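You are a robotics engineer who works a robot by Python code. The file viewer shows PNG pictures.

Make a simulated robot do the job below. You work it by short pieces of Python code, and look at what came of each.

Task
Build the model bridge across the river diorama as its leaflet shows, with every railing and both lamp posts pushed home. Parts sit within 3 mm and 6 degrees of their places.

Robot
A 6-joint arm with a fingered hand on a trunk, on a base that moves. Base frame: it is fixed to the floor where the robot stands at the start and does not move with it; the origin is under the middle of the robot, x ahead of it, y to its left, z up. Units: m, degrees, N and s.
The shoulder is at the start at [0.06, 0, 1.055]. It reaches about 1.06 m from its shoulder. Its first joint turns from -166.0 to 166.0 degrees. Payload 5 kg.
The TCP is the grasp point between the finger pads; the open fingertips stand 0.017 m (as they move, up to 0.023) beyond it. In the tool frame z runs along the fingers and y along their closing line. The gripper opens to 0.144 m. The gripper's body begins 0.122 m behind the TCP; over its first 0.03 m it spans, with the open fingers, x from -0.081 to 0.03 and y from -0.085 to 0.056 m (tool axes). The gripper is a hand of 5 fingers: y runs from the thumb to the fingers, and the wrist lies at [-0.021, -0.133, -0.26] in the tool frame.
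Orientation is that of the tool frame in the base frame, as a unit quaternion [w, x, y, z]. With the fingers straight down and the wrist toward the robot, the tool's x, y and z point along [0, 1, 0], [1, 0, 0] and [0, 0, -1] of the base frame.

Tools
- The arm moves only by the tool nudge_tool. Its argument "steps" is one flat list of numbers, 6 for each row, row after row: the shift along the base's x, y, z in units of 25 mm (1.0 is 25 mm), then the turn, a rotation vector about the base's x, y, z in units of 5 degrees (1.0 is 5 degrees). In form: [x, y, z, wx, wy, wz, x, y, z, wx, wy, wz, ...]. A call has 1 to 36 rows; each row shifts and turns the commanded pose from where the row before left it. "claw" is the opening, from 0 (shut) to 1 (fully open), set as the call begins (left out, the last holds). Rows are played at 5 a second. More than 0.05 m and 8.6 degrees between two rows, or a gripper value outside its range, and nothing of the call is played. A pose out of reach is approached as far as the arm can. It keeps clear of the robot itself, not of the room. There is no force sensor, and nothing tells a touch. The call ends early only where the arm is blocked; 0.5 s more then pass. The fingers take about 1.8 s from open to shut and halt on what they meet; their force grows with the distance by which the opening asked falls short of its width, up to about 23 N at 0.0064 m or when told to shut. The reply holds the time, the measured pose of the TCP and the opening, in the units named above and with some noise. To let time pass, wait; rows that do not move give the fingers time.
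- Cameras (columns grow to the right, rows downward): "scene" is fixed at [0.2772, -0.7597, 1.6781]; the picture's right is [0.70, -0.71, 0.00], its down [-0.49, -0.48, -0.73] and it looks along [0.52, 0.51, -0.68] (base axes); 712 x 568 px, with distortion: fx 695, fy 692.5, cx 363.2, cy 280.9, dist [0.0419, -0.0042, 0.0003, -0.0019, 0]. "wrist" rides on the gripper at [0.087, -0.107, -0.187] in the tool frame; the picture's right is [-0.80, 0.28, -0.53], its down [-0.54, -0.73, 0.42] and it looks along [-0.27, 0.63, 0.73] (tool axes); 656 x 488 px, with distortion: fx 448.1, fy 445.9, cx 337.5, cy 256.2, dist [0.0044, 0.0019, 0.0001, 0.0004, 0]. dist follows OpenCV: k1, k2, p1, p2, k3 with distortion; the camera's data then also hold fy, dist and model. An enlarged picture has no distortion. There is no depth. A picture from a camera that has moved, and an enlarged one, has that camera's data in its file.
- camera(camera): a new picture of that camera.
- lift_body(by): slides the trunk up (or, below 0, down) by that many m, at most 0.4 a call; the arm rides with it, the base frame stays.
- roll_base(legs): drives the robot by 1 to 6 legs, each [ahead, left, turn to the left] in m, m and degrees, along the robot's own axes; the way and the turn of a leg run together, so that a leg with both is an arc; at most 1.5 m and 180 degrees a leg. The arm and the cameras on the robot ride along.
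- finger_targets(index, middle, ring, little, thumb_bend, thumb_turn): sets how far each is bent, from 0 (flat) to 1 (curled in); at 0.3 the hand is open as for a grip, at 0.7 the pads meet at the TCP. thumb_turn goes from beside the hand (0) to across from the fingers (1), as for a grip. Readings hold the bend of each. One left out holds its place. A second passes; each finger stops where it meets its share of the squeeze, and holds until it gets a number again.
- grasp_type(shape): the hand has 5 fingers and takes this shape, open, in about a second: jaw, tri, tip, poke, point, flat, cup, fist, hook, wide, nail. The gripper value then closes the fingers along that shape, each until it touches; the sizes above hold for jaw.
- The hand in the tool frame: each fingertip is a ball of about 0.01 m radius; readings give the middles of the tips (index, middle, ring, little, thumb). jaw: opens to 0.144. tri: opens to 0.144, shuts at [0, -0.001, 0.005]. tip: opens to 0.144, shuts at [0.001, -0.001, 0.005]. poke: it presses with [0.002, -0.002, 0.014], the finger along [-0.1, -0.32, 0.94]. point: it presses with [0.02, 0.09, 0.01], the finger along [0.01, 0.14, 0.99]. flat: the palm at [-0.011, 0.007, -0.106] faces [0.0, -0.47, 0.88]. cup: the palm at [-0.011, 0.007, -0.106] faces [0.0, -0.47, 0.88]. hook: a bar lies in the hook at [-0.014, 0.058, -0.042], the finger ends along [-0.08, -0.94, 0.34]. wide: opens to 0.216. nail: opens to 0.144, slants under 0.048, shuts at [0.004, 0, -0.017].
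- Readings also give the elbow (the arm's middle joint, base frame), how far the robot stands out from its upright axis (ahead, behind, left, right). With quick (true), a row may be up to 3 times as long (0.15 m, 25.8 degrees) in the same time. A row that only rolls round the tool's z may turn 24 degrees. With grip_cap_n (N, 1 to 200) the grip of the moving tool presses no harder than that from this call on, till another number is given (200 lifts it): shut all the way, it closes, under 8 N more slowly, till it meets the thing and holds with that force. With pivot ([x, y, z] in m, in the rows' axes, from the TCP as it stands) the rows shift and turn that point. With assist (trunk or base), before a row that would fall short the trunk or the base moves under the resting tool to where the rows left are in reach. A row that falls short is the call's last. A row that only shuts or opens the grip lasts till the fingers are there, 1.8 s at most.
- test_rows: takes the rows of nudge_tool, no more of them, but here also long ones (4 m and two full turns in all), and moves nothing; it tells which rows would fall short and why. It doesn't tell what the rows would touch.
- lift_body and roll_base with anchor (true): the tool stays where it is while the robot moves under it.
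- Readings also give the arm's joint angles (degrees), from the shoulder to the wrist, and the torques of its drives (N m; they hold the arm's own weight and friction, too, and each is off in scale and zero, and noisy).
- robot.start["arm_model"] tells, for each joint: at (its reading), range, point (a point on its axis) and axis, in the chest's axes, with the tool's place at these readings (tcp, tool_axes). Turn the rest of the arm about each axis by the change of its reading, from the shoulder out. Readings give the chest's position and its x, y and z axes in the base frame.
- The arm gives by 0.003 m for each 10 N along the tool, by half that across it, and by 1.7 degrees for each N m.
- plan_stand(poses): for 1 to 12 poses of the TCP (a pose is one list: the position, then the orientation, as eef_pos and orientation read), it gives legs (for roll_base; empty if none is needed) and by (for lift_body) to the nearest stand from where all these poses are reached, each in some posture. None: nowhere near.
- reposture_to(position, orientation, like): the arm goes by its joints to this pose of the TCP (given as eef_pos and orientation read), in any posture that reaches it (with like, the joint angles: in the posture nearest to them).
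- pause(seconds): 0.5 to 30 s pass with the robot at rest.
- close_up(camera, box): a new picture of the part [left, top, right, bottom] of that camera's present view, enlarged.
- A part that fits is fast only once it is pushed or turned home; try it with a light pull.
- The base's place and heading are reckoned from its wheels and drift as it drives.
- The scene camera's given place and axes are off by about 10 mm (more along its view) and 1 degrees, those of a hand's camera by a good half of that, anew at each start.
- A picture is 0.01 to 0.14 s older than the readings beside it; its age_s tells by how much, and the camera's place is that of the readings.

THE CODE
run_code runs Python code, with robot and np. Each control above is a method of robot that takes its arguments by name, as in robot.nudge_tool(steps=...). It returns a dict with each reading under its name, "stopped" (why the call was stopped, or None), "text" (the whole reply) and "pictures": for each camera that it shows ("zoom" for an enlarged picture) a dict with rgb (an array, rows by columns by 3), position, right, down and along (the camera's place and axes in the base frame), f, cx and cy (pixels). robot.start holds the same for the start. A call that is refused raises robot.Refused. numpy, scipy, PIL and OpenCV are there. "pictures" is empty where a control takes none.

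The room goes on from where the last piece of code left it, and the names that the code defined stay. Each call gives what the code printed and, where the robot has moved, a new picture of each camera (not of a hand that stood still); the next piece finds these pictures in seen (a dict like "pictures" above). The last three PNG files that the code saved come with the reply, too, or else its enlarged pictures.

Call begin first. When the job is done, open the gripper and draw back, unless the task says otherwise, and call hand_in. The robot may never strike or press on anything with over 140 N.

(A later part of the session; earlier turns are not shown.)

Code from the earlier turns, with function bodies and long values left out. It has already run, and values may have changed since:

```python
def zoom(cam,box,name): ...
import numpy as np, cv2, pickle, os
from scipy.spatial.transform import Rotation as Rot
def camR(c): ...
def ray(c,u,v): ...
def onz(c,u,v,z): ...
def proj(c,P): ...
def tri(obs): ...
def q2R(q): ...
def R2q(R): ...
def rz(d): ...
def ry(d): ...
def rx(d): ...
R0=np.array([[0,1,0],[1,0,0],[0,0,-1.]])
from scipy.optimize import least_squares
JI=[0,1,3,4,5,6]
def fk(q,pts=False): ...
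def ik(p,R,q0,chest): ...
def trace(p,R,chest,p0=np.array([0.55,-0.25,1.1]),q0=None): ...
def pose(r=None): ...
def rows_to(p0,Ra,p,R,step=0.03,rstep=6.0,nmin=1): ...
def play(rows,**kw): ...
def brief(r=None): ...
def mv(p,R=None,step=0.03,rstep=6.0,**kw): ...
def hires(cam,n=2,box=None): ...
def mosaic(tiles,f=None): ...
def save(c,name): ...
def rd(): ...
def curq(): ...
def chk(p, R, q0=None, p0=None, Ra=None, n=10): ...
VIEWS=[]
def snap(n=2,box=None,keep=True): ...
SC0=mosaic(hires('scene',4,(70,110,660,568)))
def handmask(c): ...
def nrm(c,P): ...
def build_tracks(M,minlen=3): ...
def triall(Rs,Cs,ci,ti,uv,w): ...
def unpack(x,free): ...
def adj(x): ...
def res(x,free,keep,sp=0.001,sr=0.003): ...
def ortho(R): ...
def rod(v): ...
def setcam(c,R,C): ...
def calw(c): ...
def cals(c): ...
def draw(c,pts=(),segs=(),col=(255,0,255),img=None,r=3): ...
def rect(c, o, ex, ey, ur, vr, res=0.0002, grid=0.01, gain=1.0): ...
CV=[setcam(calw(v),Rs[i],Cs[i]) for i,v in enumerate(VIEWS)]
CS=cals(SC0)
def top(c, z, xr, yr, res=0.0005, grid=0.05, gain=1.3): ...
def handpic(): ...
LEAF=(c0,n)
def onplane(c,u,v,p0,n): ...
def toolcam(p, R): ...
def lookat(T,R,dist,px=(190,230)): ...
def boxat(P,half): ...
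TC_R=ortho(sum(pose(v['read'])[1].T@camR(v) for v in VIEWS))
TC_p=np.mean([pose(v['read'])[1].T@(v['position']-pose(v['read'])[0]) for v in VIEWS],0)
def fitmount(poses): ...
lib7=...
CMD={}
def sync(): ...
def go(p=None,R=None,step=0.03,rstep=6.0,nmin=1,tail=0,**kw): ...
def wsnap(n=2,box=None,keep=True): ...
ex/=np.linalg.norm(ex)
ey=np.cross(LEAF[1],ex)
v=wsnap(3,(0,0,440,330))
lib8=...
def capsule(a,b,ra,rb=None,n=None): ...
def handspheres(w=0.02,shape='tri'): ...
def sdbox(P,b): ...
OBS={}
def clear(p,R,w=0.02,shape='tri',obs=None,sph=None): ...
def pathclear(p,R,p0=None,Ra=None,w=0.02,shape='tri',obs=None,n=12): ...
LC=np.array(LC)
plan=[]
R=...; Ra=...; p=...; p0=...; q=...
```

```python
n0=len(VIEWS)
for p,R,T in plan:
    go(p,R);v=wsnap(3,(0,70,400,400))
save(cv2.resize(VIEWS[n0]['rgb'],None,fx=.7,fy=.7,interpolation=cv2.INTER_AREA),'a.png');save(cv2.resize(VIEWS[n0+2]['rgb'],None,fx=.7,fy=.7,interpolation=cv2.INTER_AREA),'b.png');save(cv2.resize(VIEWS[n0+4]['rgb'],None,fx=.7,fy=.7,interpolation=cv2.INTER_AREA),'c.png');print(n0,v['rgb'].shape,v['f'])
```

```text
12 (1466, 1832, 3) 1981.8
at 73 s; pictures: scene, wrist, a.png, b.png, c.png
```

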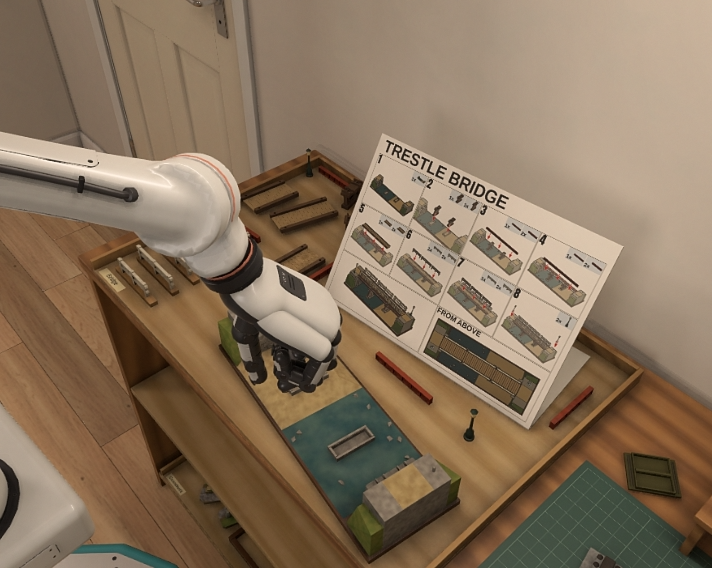

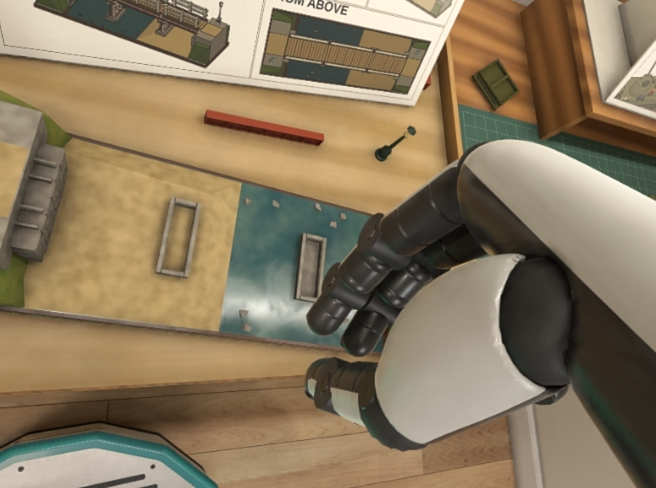

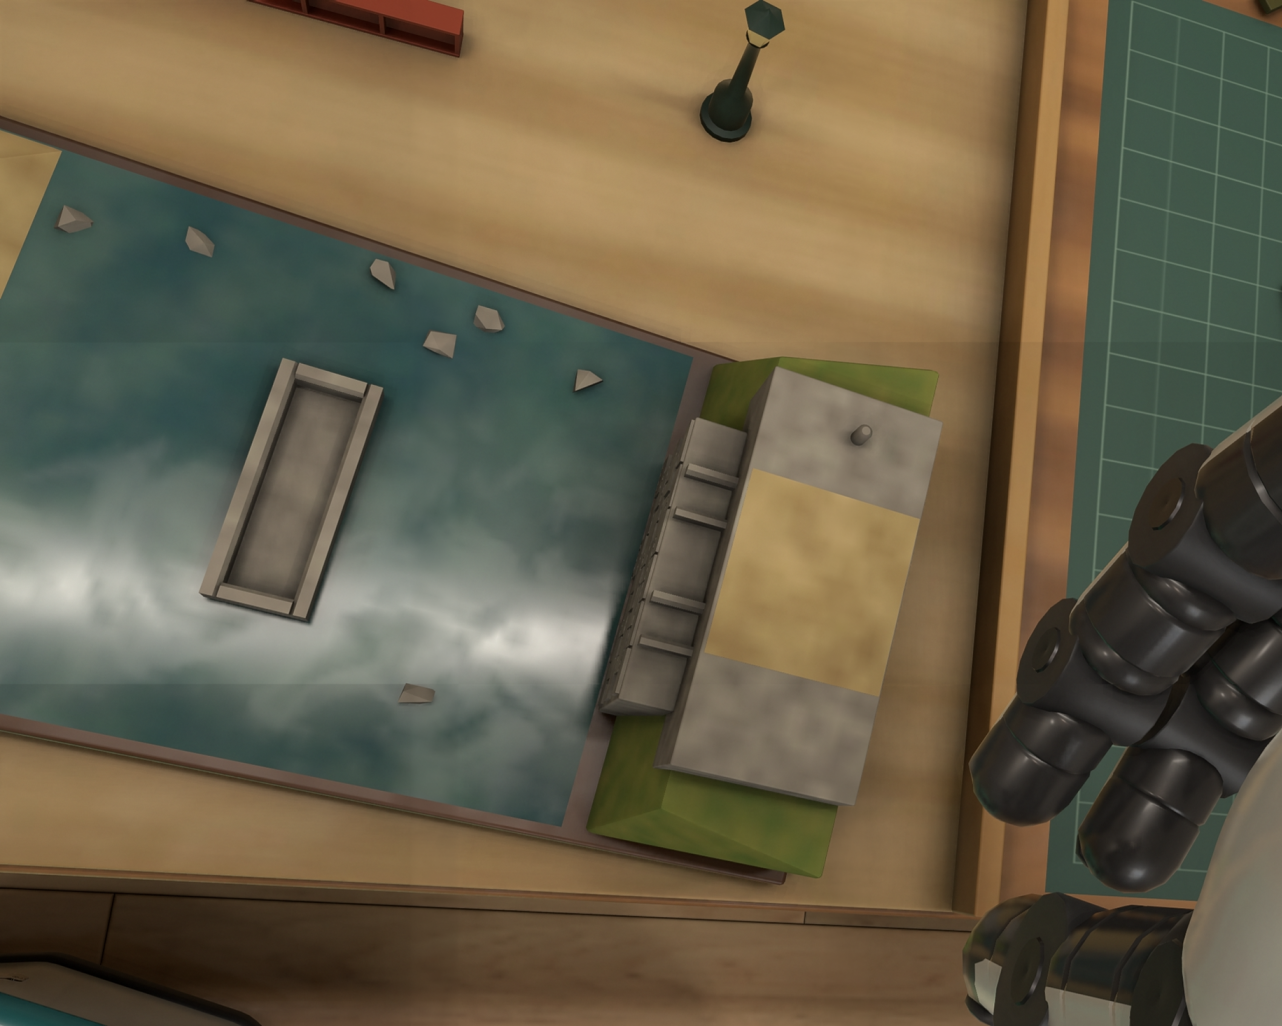

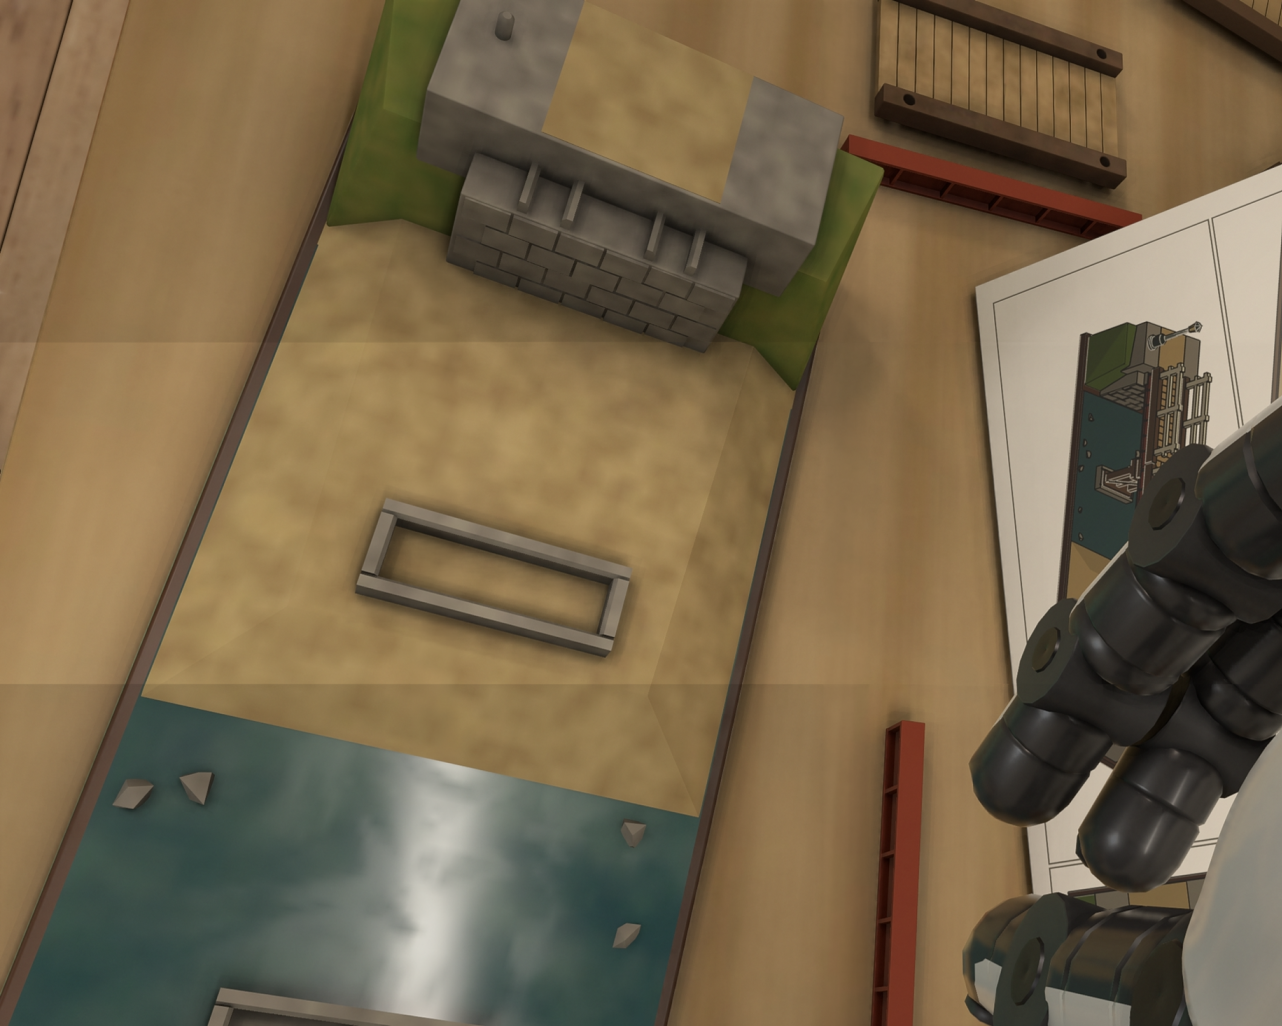

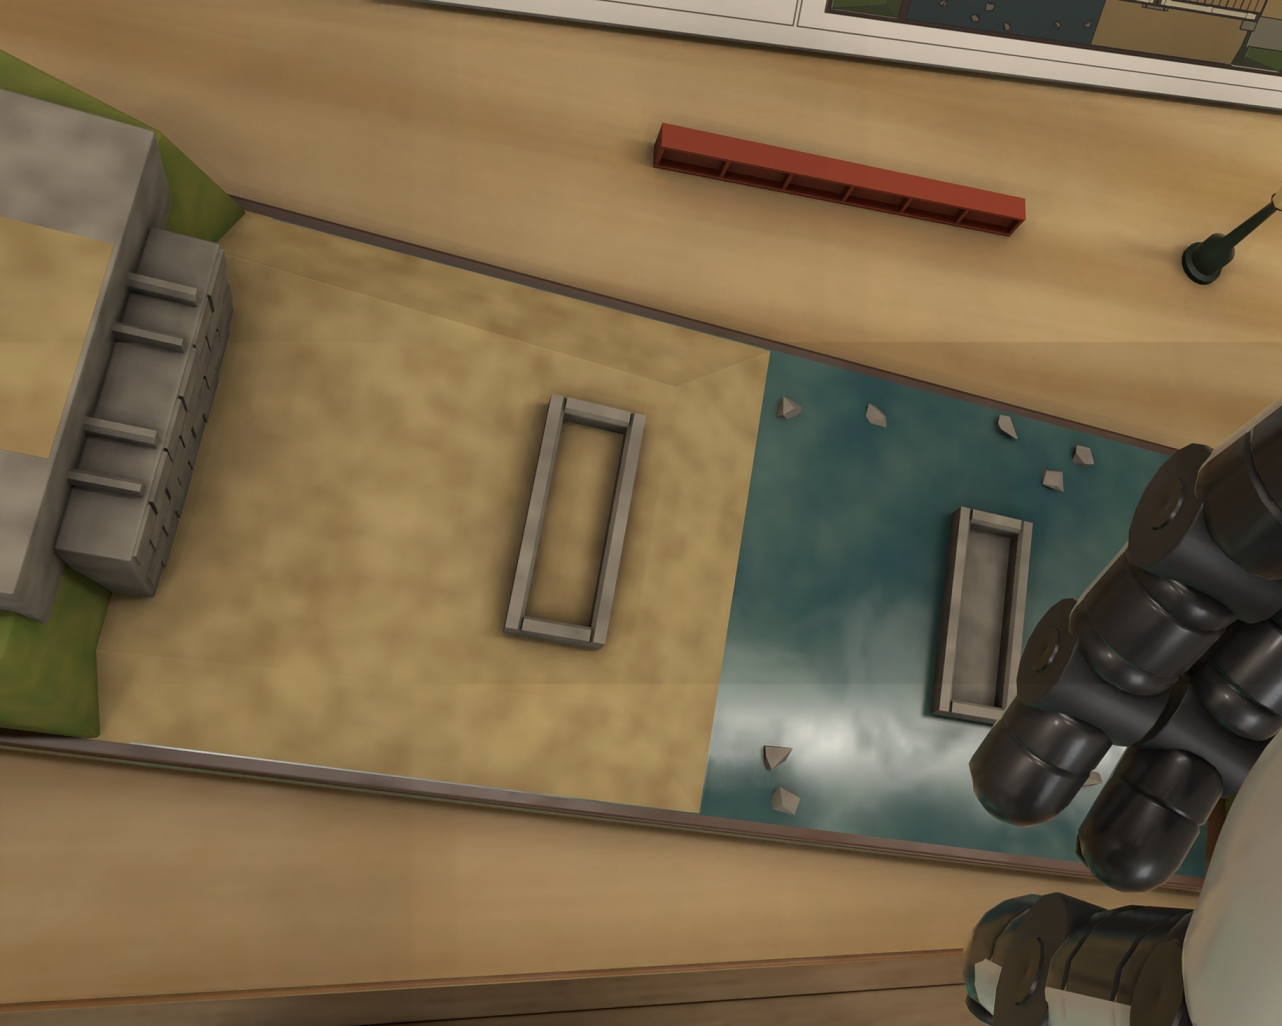

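```python
plan=[]
for T,R,d in [([0.88,-0.03,0.82],rz(-5)@ry(20)@R0,0.38),([1.06,-0.02,0.835],rz(0)@ry(-5)@R0,0.40),([1.06,-0.02,0.835],rz(-35)@ry(0)@R0,0.42),([1.04,0.11,0.825],rz(-20)@ry(10)@R0,0.38),([1.04,0.10,0.825],rz(35)@ry(0)@R0,0.40),([0.82,0.115,0.83],rz(10)@ry(25)@R0,0.38),([0.72,0.12,0.83],rz(30)@ry(10)@R0,0.40),([0.78,0.115,0.83],rz(-25)@ry(5)@R0,0.42)]:
    plan.append((lookat(T,R,d,(170,230)),R,T))
q=curq();p0,Ra=CMD['p'],CMD['R']
for p,R,T in plan:
    q,e,s=chk(p,R,q,p0,Ra);print(p,q.round(0),round(e,4),round(s,1),pathclear(p,R,p0,Ra));p0,Ra=np.array(p),R
```

```text
[ 0.8335 -0.1418  0.9666] [  4.  20.  92. -16.  60. -15.] 0.0 5.1 {'leaf': 0.0425, 'wall': 0.2376, 'slab': 0.0444}
[ 0.953  -0.1366  0.9685] [  4.  22.  94.   1.  25. -15.] 0.0 3.6 {'leaf': -0.0156, 'wall': 0.1442, 'slab': 0.0444}
[ 0.9061 -0.0561  0.9943] [-13.  20.  92. -52.  56.  54.] 0.0 12.4 {'leaf': -0.0151, 'wall': 0.1442, 'slab': 0.0522}
[0.9428 0.0226 0.963 ] [-14.  33.  74. -35.  60.  27.] 0.0 2.7 {'leaf': 0.0369, 'wall': 0.1532, 'slab': 0.0441}
[ 1.0291 -0.05    0.9673] [  2.  45.  57.  12.  59. -65.] 0.0 10.6 {'leaf': 0.0169, 'wall': 0.0544, 'slab': 0.0441}
[ 0.8168 -0.0028  0.9792] [-10.  23.  86. -19.  70. -20.] 0.0 5.2 {'leaf': 0.0161, 'wall': 0.0544, 'slab': 0.0518}
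[ 0.7187 -0.0154  0.9866] [ -6.  -2. 118.   4.  47. -46.] 0.0 4.0 {'leaf': 0.0929, 'wall': 0.2443, 'slab': 0.0556}
[0.6476 0.0467 0.9979] [-34. -12. 127. -51.  61.  61.] 0.0 12.6 {'leaf': 0.1736, 'wall': 0.3542, 'slab': 0.0676}
at 73 s; pictures: none, as the robot has not moved
```

```python
plan=[]
for T,R,d in [([0.88,-0.03,0.82],rz(-15)@ry(20)@R0,0.39),([1.06,-0.02,0.835],rz(-35)@ry(0)@R0,0.45),([1.06,-0.02,0.835],rz(-70)@ry(0)@R0,0.42),([1.04,0.11,0.825],rz(-20)@ry(10)@R0,0.38),([1.03,0.12,0.825],rz(22)@ry(0)@R0,0.40),([0.82,0.115,0.83],rz(10)@ry(25)@R0,0.38),([0.72,0.12,0.83],rz(30)@ry(10)@R0,0.40),([0.78,0.115,0.83],rz(-15)@ry(5)@R0,0.42)]:
    plan.append((lookat(T,R,d,(170,230)),R,T))
q=curq();p0,Ra=CMD['p'],CMD['R'];ok=True
for p,R,T in plan:
    q,e,s=chk(p,R,q,p0,Ra);cl=pathclear(p,R,p0,Ra);print(p,q.round(0),round(e,4),round(s,1),cl);p0,Ra=np.array(p),R
    ok&=min(cl.values())>0.03 and e<1e-3
if ok:
    n1=len(VIEWS)
    for p,R,T in plan:
        go(p,R);v=wsnap(3,(0,70,400,400))
    for k,nm in zip([1,2,4],'abc'): save(cv2.resize(VIEWS[n1+k]['rgb'],None,fx=.7,fy=.7,interpolation=cv2.INTER_AREA),nm+'.png')
    print(n1)
```

```text
[ 0.8127 -0.1321  0.9764] [  2.  16.  96. -21.  60.  -1.] 0.0 4.5 {'leaf': 0.0659, 'wall': 0.2593, 'slab': 0.0542}
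[ 0.8922 -0.0486  1.0198] [-14.  17.  92. -52.  59.  52.] 0.0 5.6 {'leaf': 0.0549, 'wall': 0.2099, 'slab': 0.0542}
[0.9132 0.0387 0.9943] [-25.  39.  63. -68. 100.  70.] 0.0 4.7 {'leaf': 0.0613, 'wall': 0.1923, 'slab': 0.0788}
[0.9428 0.0226 0.963 ] [-14.  33.  74. -35.  60.  27.] 0.0 6.9 {'leaf': 0.0573, 'wall': 0.1532, 'slab': 0.0441}
[ 0.9857 -0.0237  0.9673] [ -3.  33.  76.   9.  43. -43.] 0.0 8.9 {'leaf': 0.0266, 'wall': 0.1065, 'slab': 0.0441}
[ 0.8168 -0.0028  0.9792] [-10.  23.  86. -19.  70. -20.] 0.0 4.0 {'leaf': 0.0266, 'wall': 0.1065, 'slab': 0.0518}
[ 0.7187 -0.0154  0.9866] [ -6.  -2. 118.   4.  47. -46.] 0.0 4.0 {'leaf': 0.0929, 'wall': 0.2443, 'slab': 0.0556}
[0.6615 0.0248 0.9979] [-27. -14. 129. -44.  52.  46.] 0.0 10.3 {'leaf': 0.1736, 'wall': 0.3542, 'slab': 0.0676}
at 73 s; pictures: none, as the robot has not moved
```

```python
plan[4]=(plan[4][0]+[0,0.02,0],plan[4][1],plan[4][2])
n1=len(VIEWS)
for p,R,T in plan:
    assert min(pathclear(p,R).values())>0.03
    go(p,R);v=wsnap(3,(0,70,400,400))
for k,nm in zip([1,2,4],'abc'): save(cv2.resize(VIEWS[n1+k]['rgb'],None,fx=.7,fy=.7,interpolation=cv2.INTER_AREA),nm+'.png')
print(n1);pickle.dump((VIEWS,SC0),open('views0.pkl','wb'))
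```

```text
17
at 93 s; pictures: scene, wrist, a.png, b.png, c.png
```

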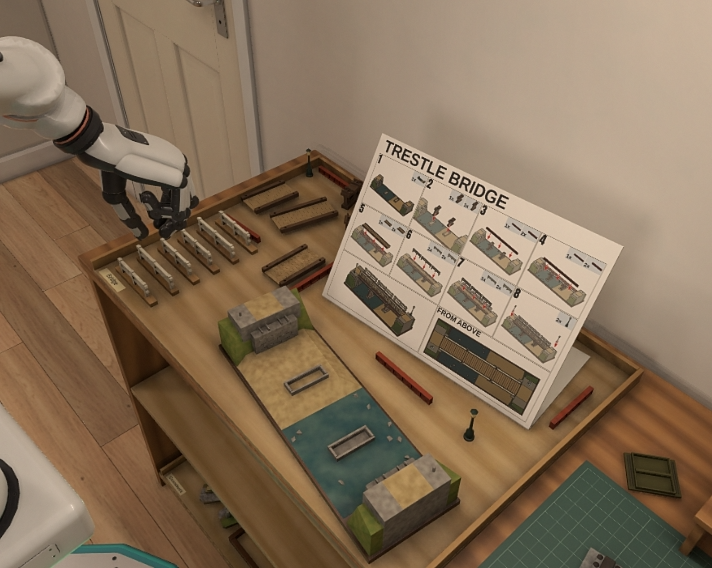

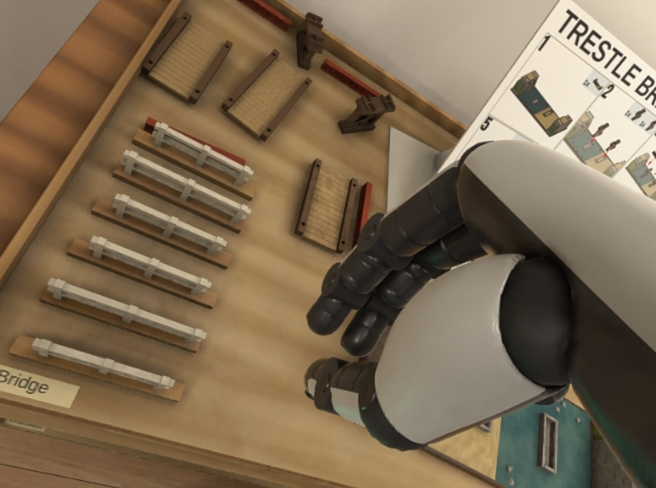

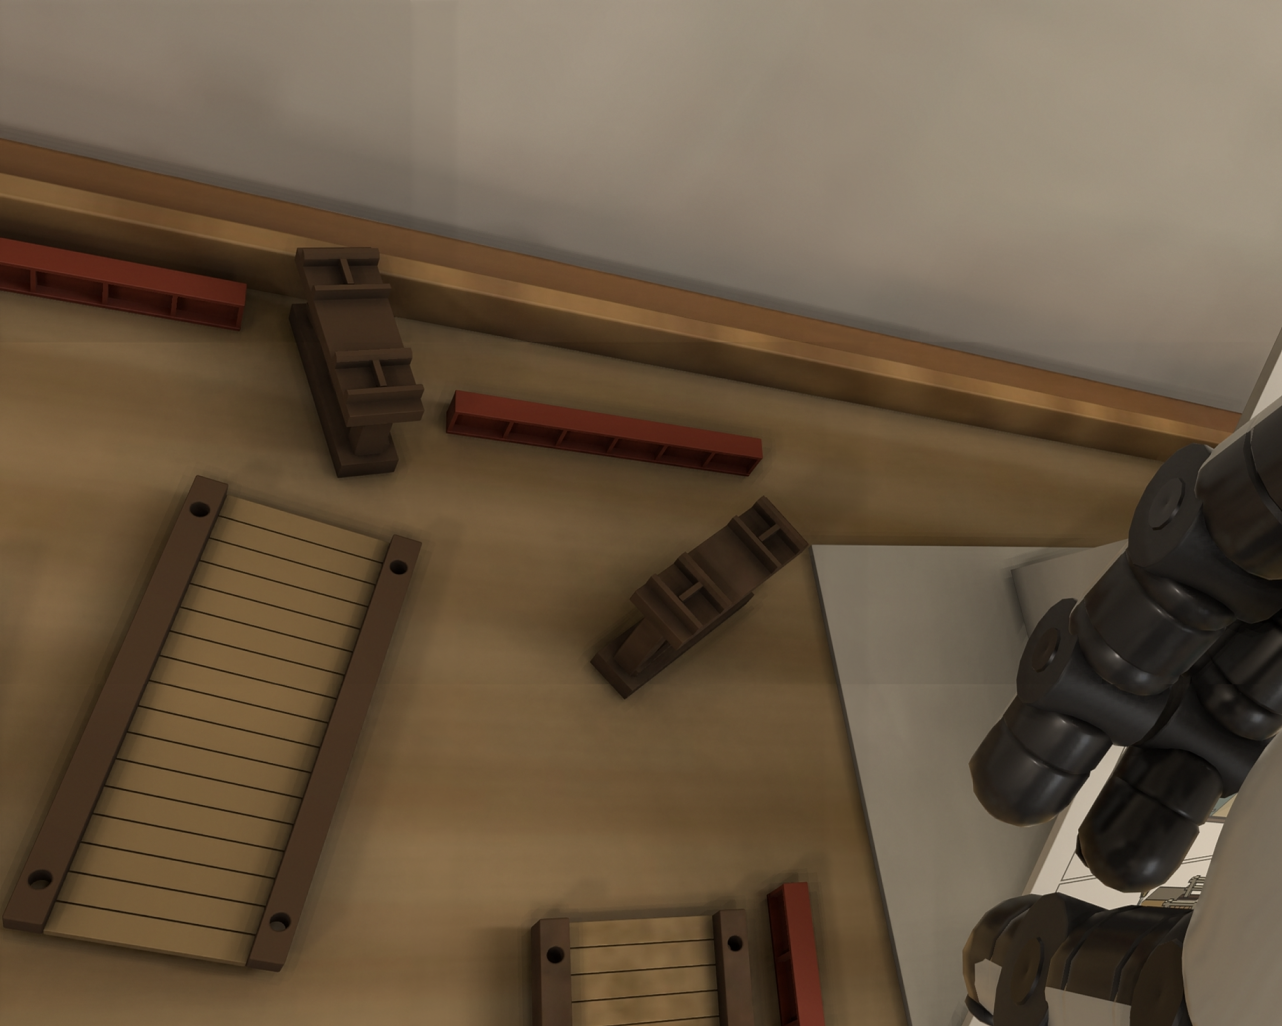

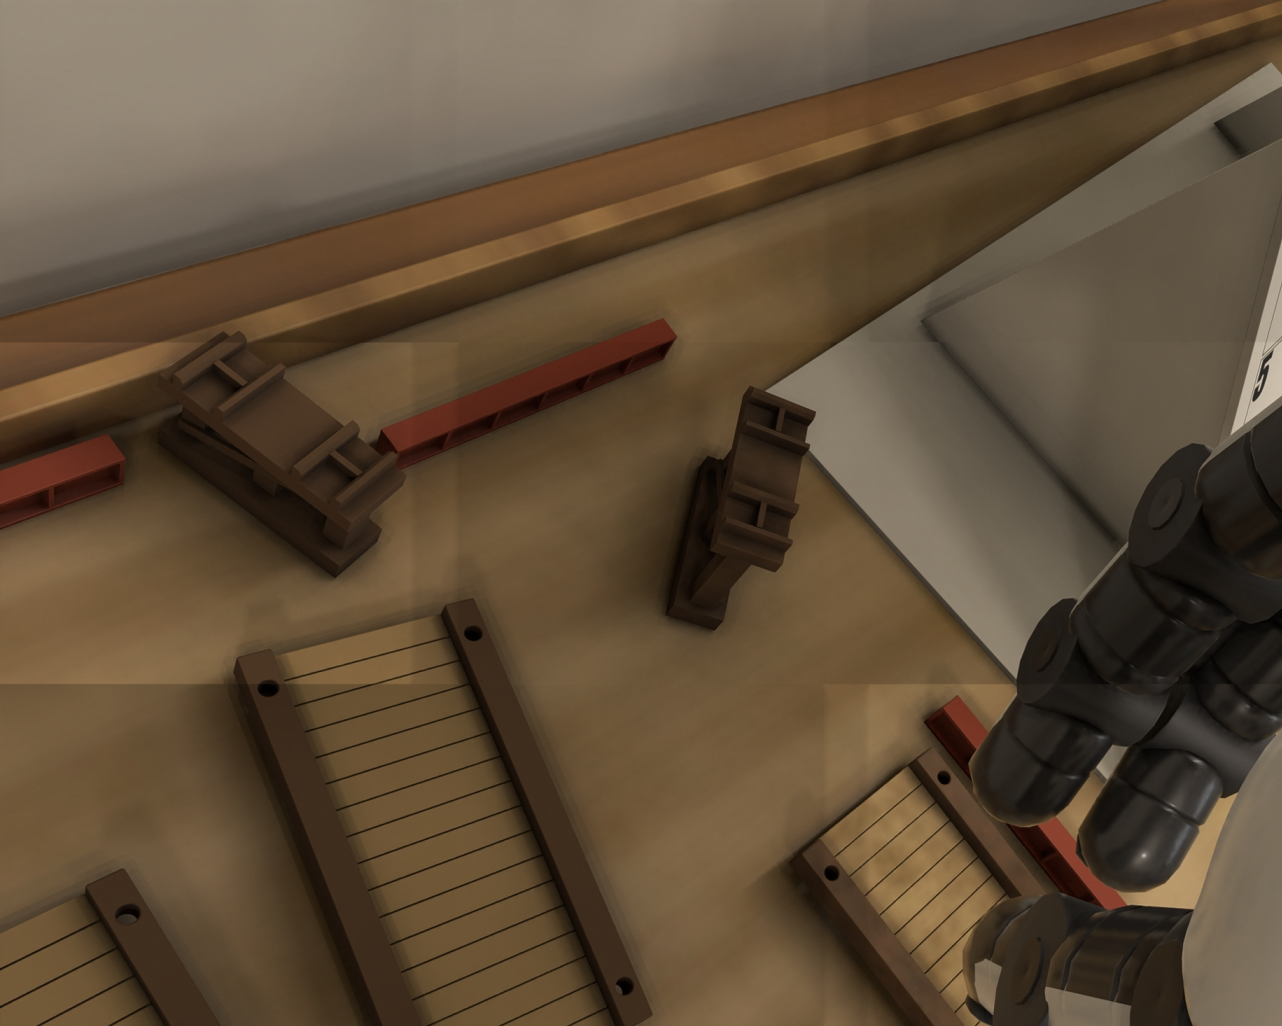

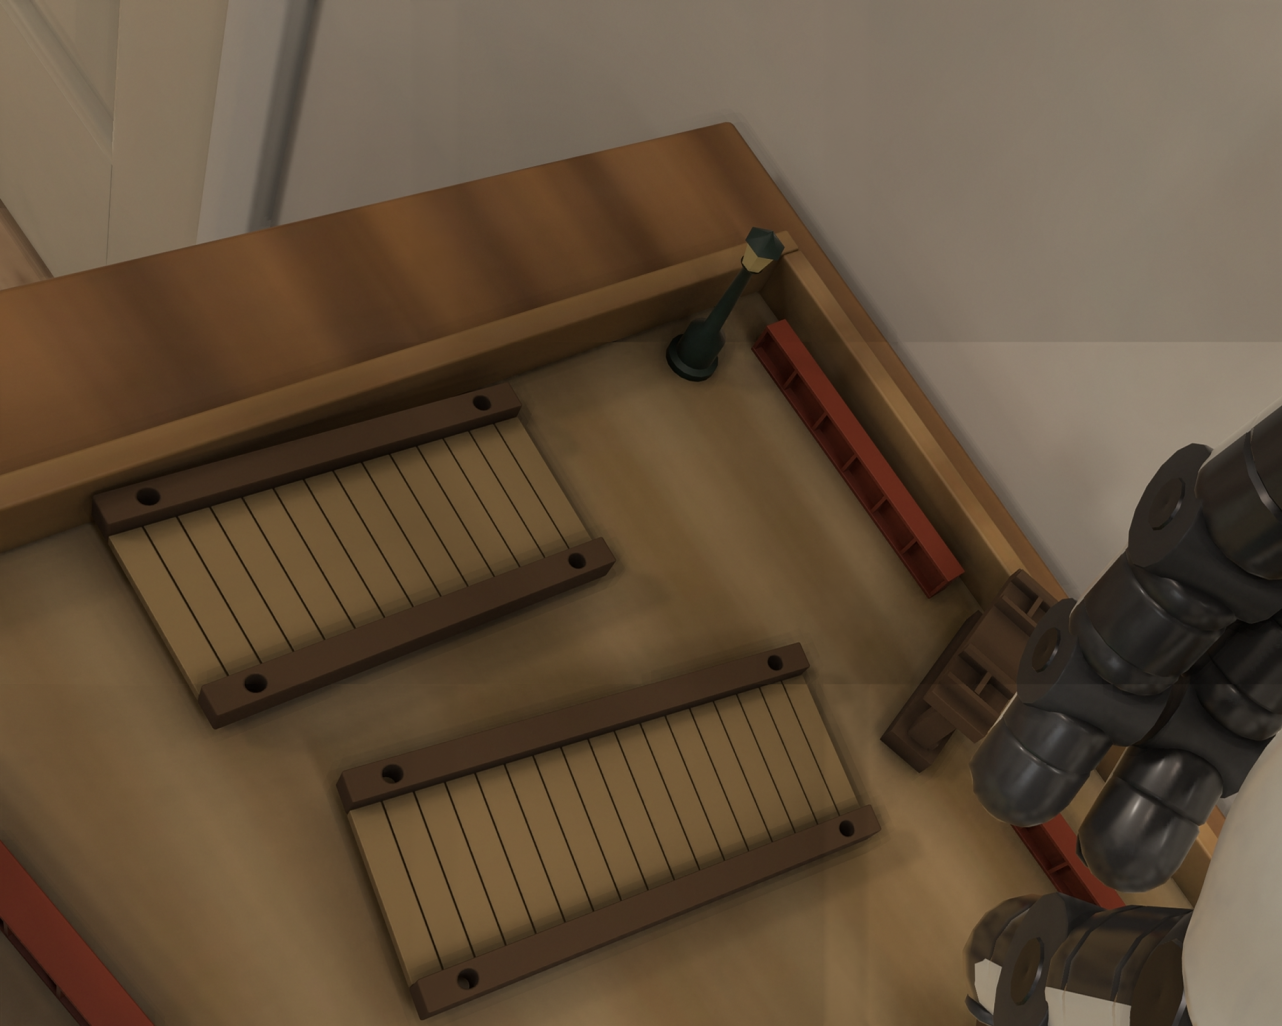

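```python
CW=[calw(v) for v in VIEWS]
def T(*a):
    obs=[]
    for k,u,v in a:
        obs.append((CS,2*u,2*v) if k=='s' else (CW[k],u/.7,v/.7))
    return tri(obs)
A=[T((12,777,367),('s',862,839)),T((12,942,423),('s',917,904)),T((12,855,803),('s',756,1003)),T((12,669,765),('s',704,932)),T((14,428,90),('s',408,539)),T((14,813,243),('s',558,477),(16,153,130)),T((14,842,120),('s',520,432))]
for a in A: print(a)
cen=(A[0][0]+A[3][0]+A[4][0]+A[5][0])/4;u=(A[4][0]+A[5][0]-A[0][0]-A[3][0]);yawD=np.degrees(np.arctan2(u[1],u[0]));print(cen,yawD)
def toD(p): return ((np.array(p)-[cen[0],cen[1],0])@rz(yawD)*1000).round(1)
for a in A: print(toD(a[0]))
for n,a in dict(sandsock1=T((14,385,498),(16,506,630)),sandsock2=T((14,631,568),(16,551,395)),sandsock3=T((14,612,650),(16,647,415)),sandsock4=T((14,357,585),(16,606,645)),
  riv1=T((12,283,358),(16,961,507)),riv2=T((12,383,387),(16,1033,523)),riv3=T((12,201,593),(16,933,711)),
  ledge=T((14,476,154),(16,55,548)),ledge2=T((14,462,193),(16,133,560)),ledge3=T((14,740,296),(16,221,250)),
  rib1=T((14,524,201),(16,140,487)),rib2=T((14,568,218),(16,155,436)),rib3=T((14,651,251),(16,182,342)),rib4=T((14,693,266),(16,195,293)),
  sandin=T((14,398,526),(16,528,615)),
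  pegR=T((12,865,430),('s',876,873)),pegL=T((14,506,16),('s',405,496)),
  water=T((16,769,352),(14,698,818))).items(): print(n,toD(a[0]),a[1])
print('trestles')
for n,a in dict(t1a=T((18,297,250),(19,160,377)),t1b=T((18,376,248),(19,238,331)),t1c=T((18,423,417),(19,405,480)),t1foot=T((18,339,477),(19,335,577)),t1foot2=T((18,395,470),(19,380,540)),t1foottop=T((18,290,308),(19,160,428)),
 t2a=T((18,765,497),(19,752,387)),t2b=T((18,805,541),(19,816,413)),t2c=T((18,631,597),(19,712,545)),t2foot=T((18,591,661),(19,668,614)),t2foot2=T((18,625,697),(19,716,630)),
 dk1=T((18,196,476),(19,235,660),(21,801,644)),dk2=T((18,421,542),(19,473,599),(21,875,807)),dkh1=T((18,200,510),(19,268,688),(21,775,663)),dkh2=T((18,399,568),(19,473,633),(21,847,829)),dkh3=T((18,40,879),(21,392,773)),dkh4=T((18,281,922),(21,468,979),(19,625,987)),
 g1=T((18,456,393),(19,383,430)),g2=T((18,762,440),(19,666,319)),g3=T((18,447,433),(19,399,469))).items(): print(n,a)
```

```text
(array([ 0.7081, -0.492 ,  0.8865]), [0.001, 0.001])
(array([ 0.6983, -0.5373,  0.8852]), [0.0009, 0.0009])
(array([ 0.5973, -0.5145,  0.8878]), [0.0006, 0.0006])
(array([ 0.607 , -0.4691,  0.8883]), [0.0, 0.0])
(array([ 0.6781, -0.1446,  0.8848]), [0.0008, 0.0008])
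(array([ 0.7815, -0.169 ,  0.8846]), [0.0032, 0.0032, 0.0005])
(array([ 0.7861, -0.131 ,  0.8954]), [0.0008, 0.0008])
[ 0.6937 -0.3187  0.886 ] 77.41313429507395
[-166.   -51.8  886.5]
[-212.3  -52.2  885.2]
[-212.1   51.4  887.8]
[-165.7   51.8  888.3]
[166.5  53.1 884.8]
[165.2 -53.1 884.6]
[203.3 -49.3 895.4]
sandsock1 [ 73.2  33.6 841.1] [0.0001, 0.0001]
sandsock2 [ 73.7 -31.4 840.4] [0.0003, 0.0003]
sandsock3 [ 48.8 -31.8 841.5] [0.0002, 0.0002]
sandsock4 [ 48.5  33.1 840.8] [0.0002, 0.0002]
riv1 [-49.9 -32.2 827. ] [0.0003, 0.0003]
riv2 [-74.5 -32.4 827.3] [0.0004, 0.0004]
riv3 [-49.7  32.1 822.5] [0.0002, 0.0002]
ledge [163.3  38.7 871.6] [0.0002, 0.0002]
ledge2 [149.2  38.7 873.3] [0.0001, 0.0001]
ledge3 [150.  -36.3 871.9] [0.0009, 0.0009]
rib1 [150.8  24.  878. ] [0.0001, 0.0001]
rib2 [150.7  12.5 878.1] [0.0001, 0.0001]
rib3 [151.  -10.1 876.9] [0.0, 0.0]
rib4 [151.1 -21.8 877.2] [0.0, 0.0]
sandin [ 68.3  28.3 837.1] [0.0006, 0.0006]
pegR [-190.5  -40.6  895.3] [0.0005, 0.0005]
pegL [189.7  41.6 896.4] [0.0001, 0.0001]
water [ 13.9 -70.6 816.6] [0.0003, 0.0003]
trestles
t1a (array([1.1278, 0.0446, 0.8458]), [0.0001, 0.0001])
t1b (array([1.1283, 0.0247, 0.8519]), [0.0003, 0.0003])
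t1c (array([1.0781, 0.0128, 0.8421]), [0.0003, 0.0003])
t1foot (array([1.0747, 0.0304, 0.8086]), [0.0001, 0.0001])
t1foot2 (array([1.0768, 0.0154, 0.8114]), [0.0002, 0.0002])
t1foottop (array([1.1286, 0.0426, 0.8162]), [0.0009, 0.0009])
t2a (array([ 1.0485, -0.0807,  0.8609]), [0.0001, 0.0001])
t2b (array([ 1.0306, -0.0886,  0.8666]), [0.0002, 0.0002])
t2c (array([ 1.0165, -0.0374,  0.8548]), [0.0006, 0.0006])
t2foot (array([ 1.0141, -0.0379,  0.8103]), [0.0003, 0.0003])
t2foot2 (array([ 1.0015, -0.0469,  0.8106]), [0.0, 0.0])
dk1 (array([1.0651, 0.0672, 0.8223]), [0.0008, 0.0007, 0.0014])
dk2 (array([1.0432, 0.016 , 0.8341]), [0.0026, 0.0009, 0.0019])
dkh1 (array([1.0541, 0.0666, 0.8236]), [0.0007, 0.0001, 0.0008])
dkh2 (array([1.0386, 0.0178, 0.8236]), [0.0008, 0.0002, 0.0009])
dkh3 (array([0.9565, 0.0985, 0.8205]), [0.0008, 0.0008])
dkh4 (array([0.9397, 0.0494, 0.8236]), [0.0007, 0.0011, 0.0004])
g1 (array([ 1.1007, -0.0018,  0.8211]), [0.0005, 0.0005])
g2 (array([ 1.0924, -0.1016,  0.8225]), [0.0002, 0.0002])
g3 (array([ 1.0904, -0.0002,  0.8146]), [0.0012, 0.0012])
at 93 s; pictures: none, as the robot has not moved
```

```python
lib9=r'''
import scipy.sparse as sp
PAR=globals().get('PAR',{});OBJ=globals().get('OBJ',{});MODEL=globals().get('MODEL',{})
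PK=['x','y','z','a','b','c']
def addobj(name,typ,x,y,z,yaw,a=0,b=0):
    OBJ[name]=typ
    for k,v in zip(PK,[x,y,z,a,b,yaw]): PAR[name+'.'+k]=float(v)
def opose(name,P=None):
    P=P or PAR
    return np.array([P[name+'.'+k] for k in 'xyz'])/1000, rz(P[name+'.c'])@ry(P[name+'.b'])@rx(P[name+'.a'])
def setpose(name,p,R):
    c,b,a=Rot.from_matrix(R).as_euler('ZYX',degrees=True)
    for k,v in zip(PK,list(np.array(p)*1000)+[a,b,c]): PAR[name+'.'+k]=float(v)
def B(x0,x1,y0,y1,z0,z1,kind=0):  # kind 0 solid with edges, 1 solid without edges, 2 circle at z0, 3 outline only
    return [(x0+x1)/2,(y0+y1)/2,(z0+z1)/2,abs(x1-x0)/2,abs(y1-y0)/2,abs(z1-z0)/2,kind]
def oboxes(name,P=None):
    b=np.array(MODEL[OBJ[name]](P or PAR),float);b[:,:6]/=1000;return b
def wboxes(name):
    p,R=opose(name);return [(p+R@b[:3],R,b[3:6]) for b in oboxes(name) if b[6] in (0,1)]
def osamples(name,ds=0.002):
    bx=oboxes(name);I=[];Sx=[];Tn=[];sol=bx[bx[:,6]<2]
    for i,b in enumerate(bx):
        if b[6]==1: continue
        if b[6]==2:
            n=max(10,int(2*np.pi*b[3]/ds*2));a=np.arange(n)*2*np.pi/n
            I+=[i]*n;Sx+=list(np.c_[np.cos(a),np.sin(a),0*a]);Tn+=list(np.c_[-np.sin(a),np.cos(a),0*a]);continue
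        for ax in range(3):
            if b[3+ax]<0.001: continue
            m=min(0.0008,b[3+ax]*0.5);n=int(min(40,max(2,(2*b[3+ax]-2*m)/ds+1)));ts=np.linspace(-1+m/b[3+ax],1-m/b[3+ax],n);o=[k for k in range(3) if k!=ax]
            for s1 in (-1,1):
                for s2 in (-1,1):
                    if (b[3+o[0]]==0 and s1<0) or (b[3+o[1]]==0 and s2<0): continue
                    s=np.zeros((n,3));s[:,ax]=ts;s[:,o[0]]=s1;s[:,o[1]]=s2;P=b[:3]+s*b[3:6];ok=np.ones(n,bool)
                    if b[6]==0:
                        cnt=np.zeros(n,int)
                        for d1 in (-1,1):
                            for d2 in (-1,1):
                                d=np.zeros(3);d[o[0]]=d1*1.5e-4;d[o[1]]=d2*1.5e-4
                                cnt+=(np.abs((P+d)[:,None]-sol[None,:,:3])<sol[None,:,3:6]).all(2).any(1)
                        ok=cnt%2==1
                    I+=[i]*ok.sum();Sx+=list(s[ok]);Tn+=[np.eye(3)[ax]]*ok.sum()
    return np.array(I),np.array(Sx),np.array(Tn)
def opoints(name,sm,P=None):
    bx=oboxes(name,P);p,R=opose(name,P);return p+(bx[sm[0],:3]+sm[1]*bx[sm[0],3:6])@R.T
def visible(X,C,boxes,sph=None,eps=3e-4):
    D=C-X;Ln=np.linalg.norm(D,axis=1);D=D/Ln[:,None];ok=np.ones(len(X),bool)
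    for c,R,h in boxes:
        o=(X-c)@R;d=D@R;d=np.where(np.abs(d)<1e-9,1e-9,d);hh=np.maximum(h-6e-5,1e-6)
        t1=(-hh-o)/d;t2=(hh-o)/d;tn=np.minimum(t1,t2).max(1);tf=np.maximum(t1,t2).min(1)
        ok&=~((tf>np.maximum(tn,0)+1e-5)&(tn<Ln))
    if sph is not None:
        V=sph[None,:,:3]-X[:,None];t=np.clip((V*D[:,None]).sum(2),0,(Ln-0.0)[:,None])
        ok&=(np.linalg.norm(V-t[...,None]*D[:,None],axis=2)>sph[None,:,3]).all(1)
    return ok
def prep(c):
    if '_g' not in c:
        g=np.sqrt(c['rgb'].astype(np.float32)+4)*16;c['_g']=cv2.GaussianBlur(g,(0,0),0.7)
    return c['_g']
def camsph(c):
    if 'sph' in c: return c['sph']
    return None
def measure(c,X,Tn,rng,thr=1.5):
    g=prep(c);u=proj(c,X);t=proj(c,X+Tn*1e-4)-u;tl=np.linalg.norm(t,axis=1);t/=tl[:,None]+1e-12;n=np.c_[-t[:,1],t[:,0]]
    dep=(X-c['position'])@c['along'];pxmm=c['f']/dep/1000
    Rp=max(2.5,rng*np.median(pxmm));ks=np.arange(-np.ceil(Rp)-1,np.ceil(Rp)+1.01,0.5)
    pr=0
    for a in (-3,-1.5,0,1.5,3):
        Q=(u[:,None]+a*t[:,None]+ks[None,:,None]*n[:,None]).astype(np.float32)
        pr=pr+cv2.remap(g,Q[...,0],Q[...,1],cv2.INTER_LINEAR,borderMode=cv2.BORDER_REPLICATE)/5
    G=np.linalg.norm(pr[:,2:]-pr[:,:-2],axis=2)/np.sqrt(3);k=ks[1:-1]
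    pk=(G[:,1:-1]>=G[:,:-2])&(G[:,1:-1]>=G[:,2:]);sc=np.where(pk,np.minimum(G[:,1:-1],8)**0.7*np.exp(-0.5*(k[1:-1]/(Rp*0.6))**2)*(G[:,1:-1]>thr*0.6),0)
    j=sc.argmax(1)+1;i=np.arange(len(X));a,b,d=G[i,j-1],G[i,j],G[i,j+1]
    off=k[j]+0.5*np.clip(0.5*(a-d)/np.minimum(a-2*b+d,-1e-6),-1,1)
    h,w=g.shape[:2]
    ok=(sc.max(1)>0)&(b>thr*0.6)&(u[:,0]>Rp+4)&(u[:,1]>Rp+4)&(u[:,0]<w-Rp-5)&(u[:,1]<h-Rp-5)&(tl>0.25*pxmm*0.1)&(dep>0.03)
    return ok,u+off[:,None]*n,n,np.clip(b/(3*thr),0.2,1),pxmm
def dproj(c,X,n):
    R=camR(c);q=(X-c['position'])@R
    g=np.c_[n[:,0]/q[:,2],n[:,1]/q[:,2],-(n[:,0]*q[:,0]+n[:,1]*q[:,1])/q[:,2]**2]*c['f']
    return g@R.T
def fit(names,cams,free,camfree=(),rngs=(3,2,1,0.6,0.4),occ=None,cp=(0.0006,0.0015),prior=None,ds=0.002,verbose=True,thr=1.5,extra=None):
    free=list(free);camfree=list(camfree);x0=np.array([PAR[k] for k in free]);nf=len(free);N=nf+6*len(camfree)
    c0={i:cams[i].get('_c0') or (cams[i]['position'].copy(),camR(cams[i])) for i in camfree}
    for i in camfree: cams[i]['_c0']=c0[i]
    pw=np.array([1/(prior or {}).get(k,10.) for k in free]);occ=list(OBJ) if occ is None else occ
    for rng in rngs:
        boxes=[b for n in set(occ)|set(names) for b in wboxes(n)];data=[]
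        for nm in names:
            sm=osamples(nm,ds);X=opoints(nm,sm);Tn=sm[2]@opose(nm)[1].T;dX={}
            for j,k in enumerate(free):
                if '.' in k and k.split('.')[0] in OBJ and k.split('.')[0]!=nm: continue
                P2=dict(PAR);P2[k]+=0.01;d=(opoints(nm,sm,P2)-X)/0.01
                if np.abs(d).max()>1e-9: dX[j]=d
            for ic,c in enumerate(cams):
                u=proj(c,X);h,w=c['rgb'].shape[:2];idx=np.where((u[:,0]>0)&(u[:,1]>0)&(u[:,0]<w)&(u[:,1]<h)&((X-c['position'])@c['along']>0.03))[0]
                if len(idx)<5: continue
                cen=X[idx].mean(0);rad=np.linalg.norm(X[idx]-cen,axis=1).max();dv=c['position']-cen;dv/=np.linalg.norm(dv)
                nb=[b for b in boxes if np.linalg.norm((b[0]-cen)-dv*max(0,(b[0]-cen)@dv))<rad+np.linalg.norm(b[2])]
                idx=idx[visible(X[idx],c['position'],nb,camsph(c))]
                if 'mask' in c and len(idx): ui=u[idx].astype(int);idx=idx[c['mask'][ui[:,1],ui[:,0]]>0]
                if len(idx)<5: continue
                ok,tg,n,wt,pxmm=measure(c,X[idx],Tn[idx],rng,thr)
                if ok.sum()<3: continue
                idx=idx[ok];tg=tg[ok];n=n[ok];r=((proj(c,X[idx])-tg)*n).sum(1);G=dproj(c,X[idx],n);J=np.zeros((len(idx),N))
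                for j,d in dX.items(): J[:,j]=(G*d[idx]).sum(1)
                if ic in camfree:
                    o=nf+6*camfree.index(ic);J[:,o:o+3]=-np.cross(X[idx]-c['position'],G);J[:,o+3:o+6]=-G
                sg=np.maximum(0.6,pxmm[ok]*0.12)
                data.append((J/sg[:,None],r/sg,wt[ok],pxmm[ok]/sg,ic,nm,len(ok)))
        J=np.vstack([d[0] for d in data]);r=np.concatenate([d[1] for d in data]);wt=np.concatenate([d[2] for d in data]);mm=np.concatenate([d[3] for d in data])
        pr=np.r_[(np.array([PAR[k] for k in free])-x0)*pw,np.zeros(N-nf)];pd=np.r_[pw,np.tile([1/cp[1]]*3+[1/cp[0]]*3,len(camfree))]
        for a,i in enumerate(camfree):
            pr[nf+6*a:nf+6*a+6]=np.r_[cv2.Rodrigues(camR(cams[i])@c0[i][1].T)[0].ravel()/cp[1],(cams[i]['position']-c0[i][0])/cp[0]]
        dx=np.zeros(N);EA,Eb=(0,0) if extra is None else extra(nf,camfree,N)
        for it in range(8):
            e=r+J@dx;s=np.maximum(1.0,mm*rng*0.35*(0.8**it));w=0.15*wt/(1+(e/s)**2)**2
            A=J.T@(J*w[:,None])+np.diag(pd**2)+EA;dx=-np.linalg.solve(A,J.T@(w*r)+pd*pr+Eb)
        for j,k in enumerate(free): PAR[k]+=float(dx[j])
        for a,i in enumerate(camfree):
            o=nf+6*a;cams[i].update(setcam({},rod(dx[o:o+3])@camR(cams[i]),cams[i]['position']+dx[o+3:o+6]))
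    e=(r+J@dx)/mm;sd=np.sqrt(np.diag(np.linalg.inv(A)))
    info=dict(n=len(e),med=float(np.median(np.abs(e))),inl=float((np.abs(e)<0.25).sum()/sum(d[6] for d in data)),sd={k:float(sd[j]) for j,k in enumerate(free)},cams={})
    o=0
    for d in data: info['cams'][(d[4],d[5])]=(int((np.abs(e[o:o+len(d[1])])<0.25).sum()),d[6]);o+=len(d[1])
    if verbose: print('n',info['n'],'median mm %.3f'%info['med'],'inl %.2f'%info['inl'],' '.join('%s=%.2f(%.2f)'%(k,PAR[k],sd[j]) for j,k in enumerate(free)))
    return info
def overlay(c,names,size=700,gain=1.4,pad=0.15,occ=None,around=None,ds=0.001):
    boxes=[b for n in (set(OBJ) if occ is None else set(occ)|set(names)) for b in wboxes(n)];U=[];al=[]
    for nm in names:
        X=opoints(nm,osamples(nm,ds));al.append(proj(c,X));U.append(al[-1][visible(X,c['position'],boxes,camsph(c))])
    al=np.vstack(al) if around is None else proj(c,around);h,w=c['rgb'].shape[:2];lo=al.min(0);hi=al.max(0);m=pad*(hi-lo).max();lo=np.maximum(lo-m,0);hi=np.minimum(hi+m,[w,h])
    if (hi-lo).min()<5: return np.zeros((size,size,3),np.uint8)
    s=size/(hi-lo).max();ce=(lo+hi)/2;Mx=np.array([[s,0,size/2-s*ce[0]],[0,s,size/2-s*ce[1]]])
    im=cv2.warpAffine(c['rgb'] if s>0.8 else cv2.GaussianBlur(c['rgb'],(0,0),0.4/s),Mx,(size,size),flags=cv2.INTER_CUBIC);im=(255*(im/255.)**(1/gain)).astype(np.uint8)
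    for k,u in enumerate(U):
        for a in (u-ce)*s+size/2:
            if 0<=a[0]<size-1 and 0<=a[1]<size-1: im[int(round(a[1])),int(round(a[0]))]=[(0,255,255),(255,0,255),(0,255,0),(255,255,0)][k%4];cv2.circle(im,(int(a[0]*16),int(a[1]*16)),8,[(0,255,255),(255,0,255),(0,255,0),(255,255,0)][k%4],-1,cv2.LINE_AA,4)
    return im
def sheet(ims,name,cols=2):
    ims=list(ims)
    while len(ims)%cols: ims.append(ims[0]*0)
    save(np.vstack([np.hstack(ims[i:i+cols]) for i in range(0,len(ims),cols)]),name)
def pk(name,ks='xyzabc'): return [name+'.'+k for k in ks]
def addhand(c,r=None,grow=0.003):
    r=r or c['read'];p,R=pose(r);s=handspheres(r['grip_width'],'tri' if r['shape'] in('tri','jaw') else 'tip')[:-6].copy();s[:,:3]=p+s[:,:3]@R.T;s[:,3]+=grow;c['sph']=s;return c
'''
open('lib9.py','w').write(lib9); exec(lib9)
def m_dio(P):
    g=lambda k:P['D_'+k];b=[]
    b.append(B(-g('L'),g('L'),-g('W'),g('W'),0,g('T'),1))
    for s in (-1,1):
        b.append(B(s*g('a0'),s*g('a1'),-g('aw'),g('aw'),40,g('ah')))
        b.append(B(s*g('a0'),s*g('a1'),-70,70,0,56,1));b.append(B(s*152,s*g('a1'),-70,70,0,28,1))
        b.append(B(s*g('a0'),s*g('a1'),-g('rw'),g('rw'),g('ah'),g('ah'),3))
        b.append(B(s*g('l0'),s*g('a0'),-g('lw'),g('lw'),20,g('lh')))
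        for t in (-1,1):
            for v in (g('r1'),g('r2')): b.append(B(s*g('r0'),s*g('r3'),t*v-g('rt'),t*v+g('rt'),g('lh'),g('rh')))
        u=s*g('su');zt=g('sz1') if s>0 else g('sz0');z0=zt-(g('sd1') if s>0 else g('sd0'))
        for t in (-1,1):
            b.append(B(u+t*g('si'),u+t*g('so'),-g('svo'),g('svo'),z0,zt))
            b.append(B(u-g('si'),u+g('si'),t*g('svi'),t*g('svo'),z0,zt))
        b.append(B(u-g('so')-3,u+g('so')+3,-g('svo')-3,g('svo')+3,0,z0,1))
    return b
MODEL['dio']=m_dio
for k,v in dict(L=216,W=75,T=6,a0=166,a1=212,aw=52,ah=76,rw=24,l0=150,lw=38,lh=62,r1=11.4,r2=23,r0=151,r3=165,rt=1.2,rh=66.5,su=61.7,sz1=30,sz0=16,sd1=7,sd0=7,si=8.6,so=12.4,svo=32.5,svi=28.6).items(): PAR['D_'+k]=float(v)
addobj('dio','dio',693.9,-318.9,811,77.4)
for c in CW[11:]: addhand(c)
for c in CW[:11]: c['mask']=handmask(c)
sheet([overlay(CW[k],['dio'],pad=0.02) for k in (12,14,16)]+[overlay(CS,['dio'],pad=0.02)],'a.png')
```

```text
at 93 s; pictures: a.png
```

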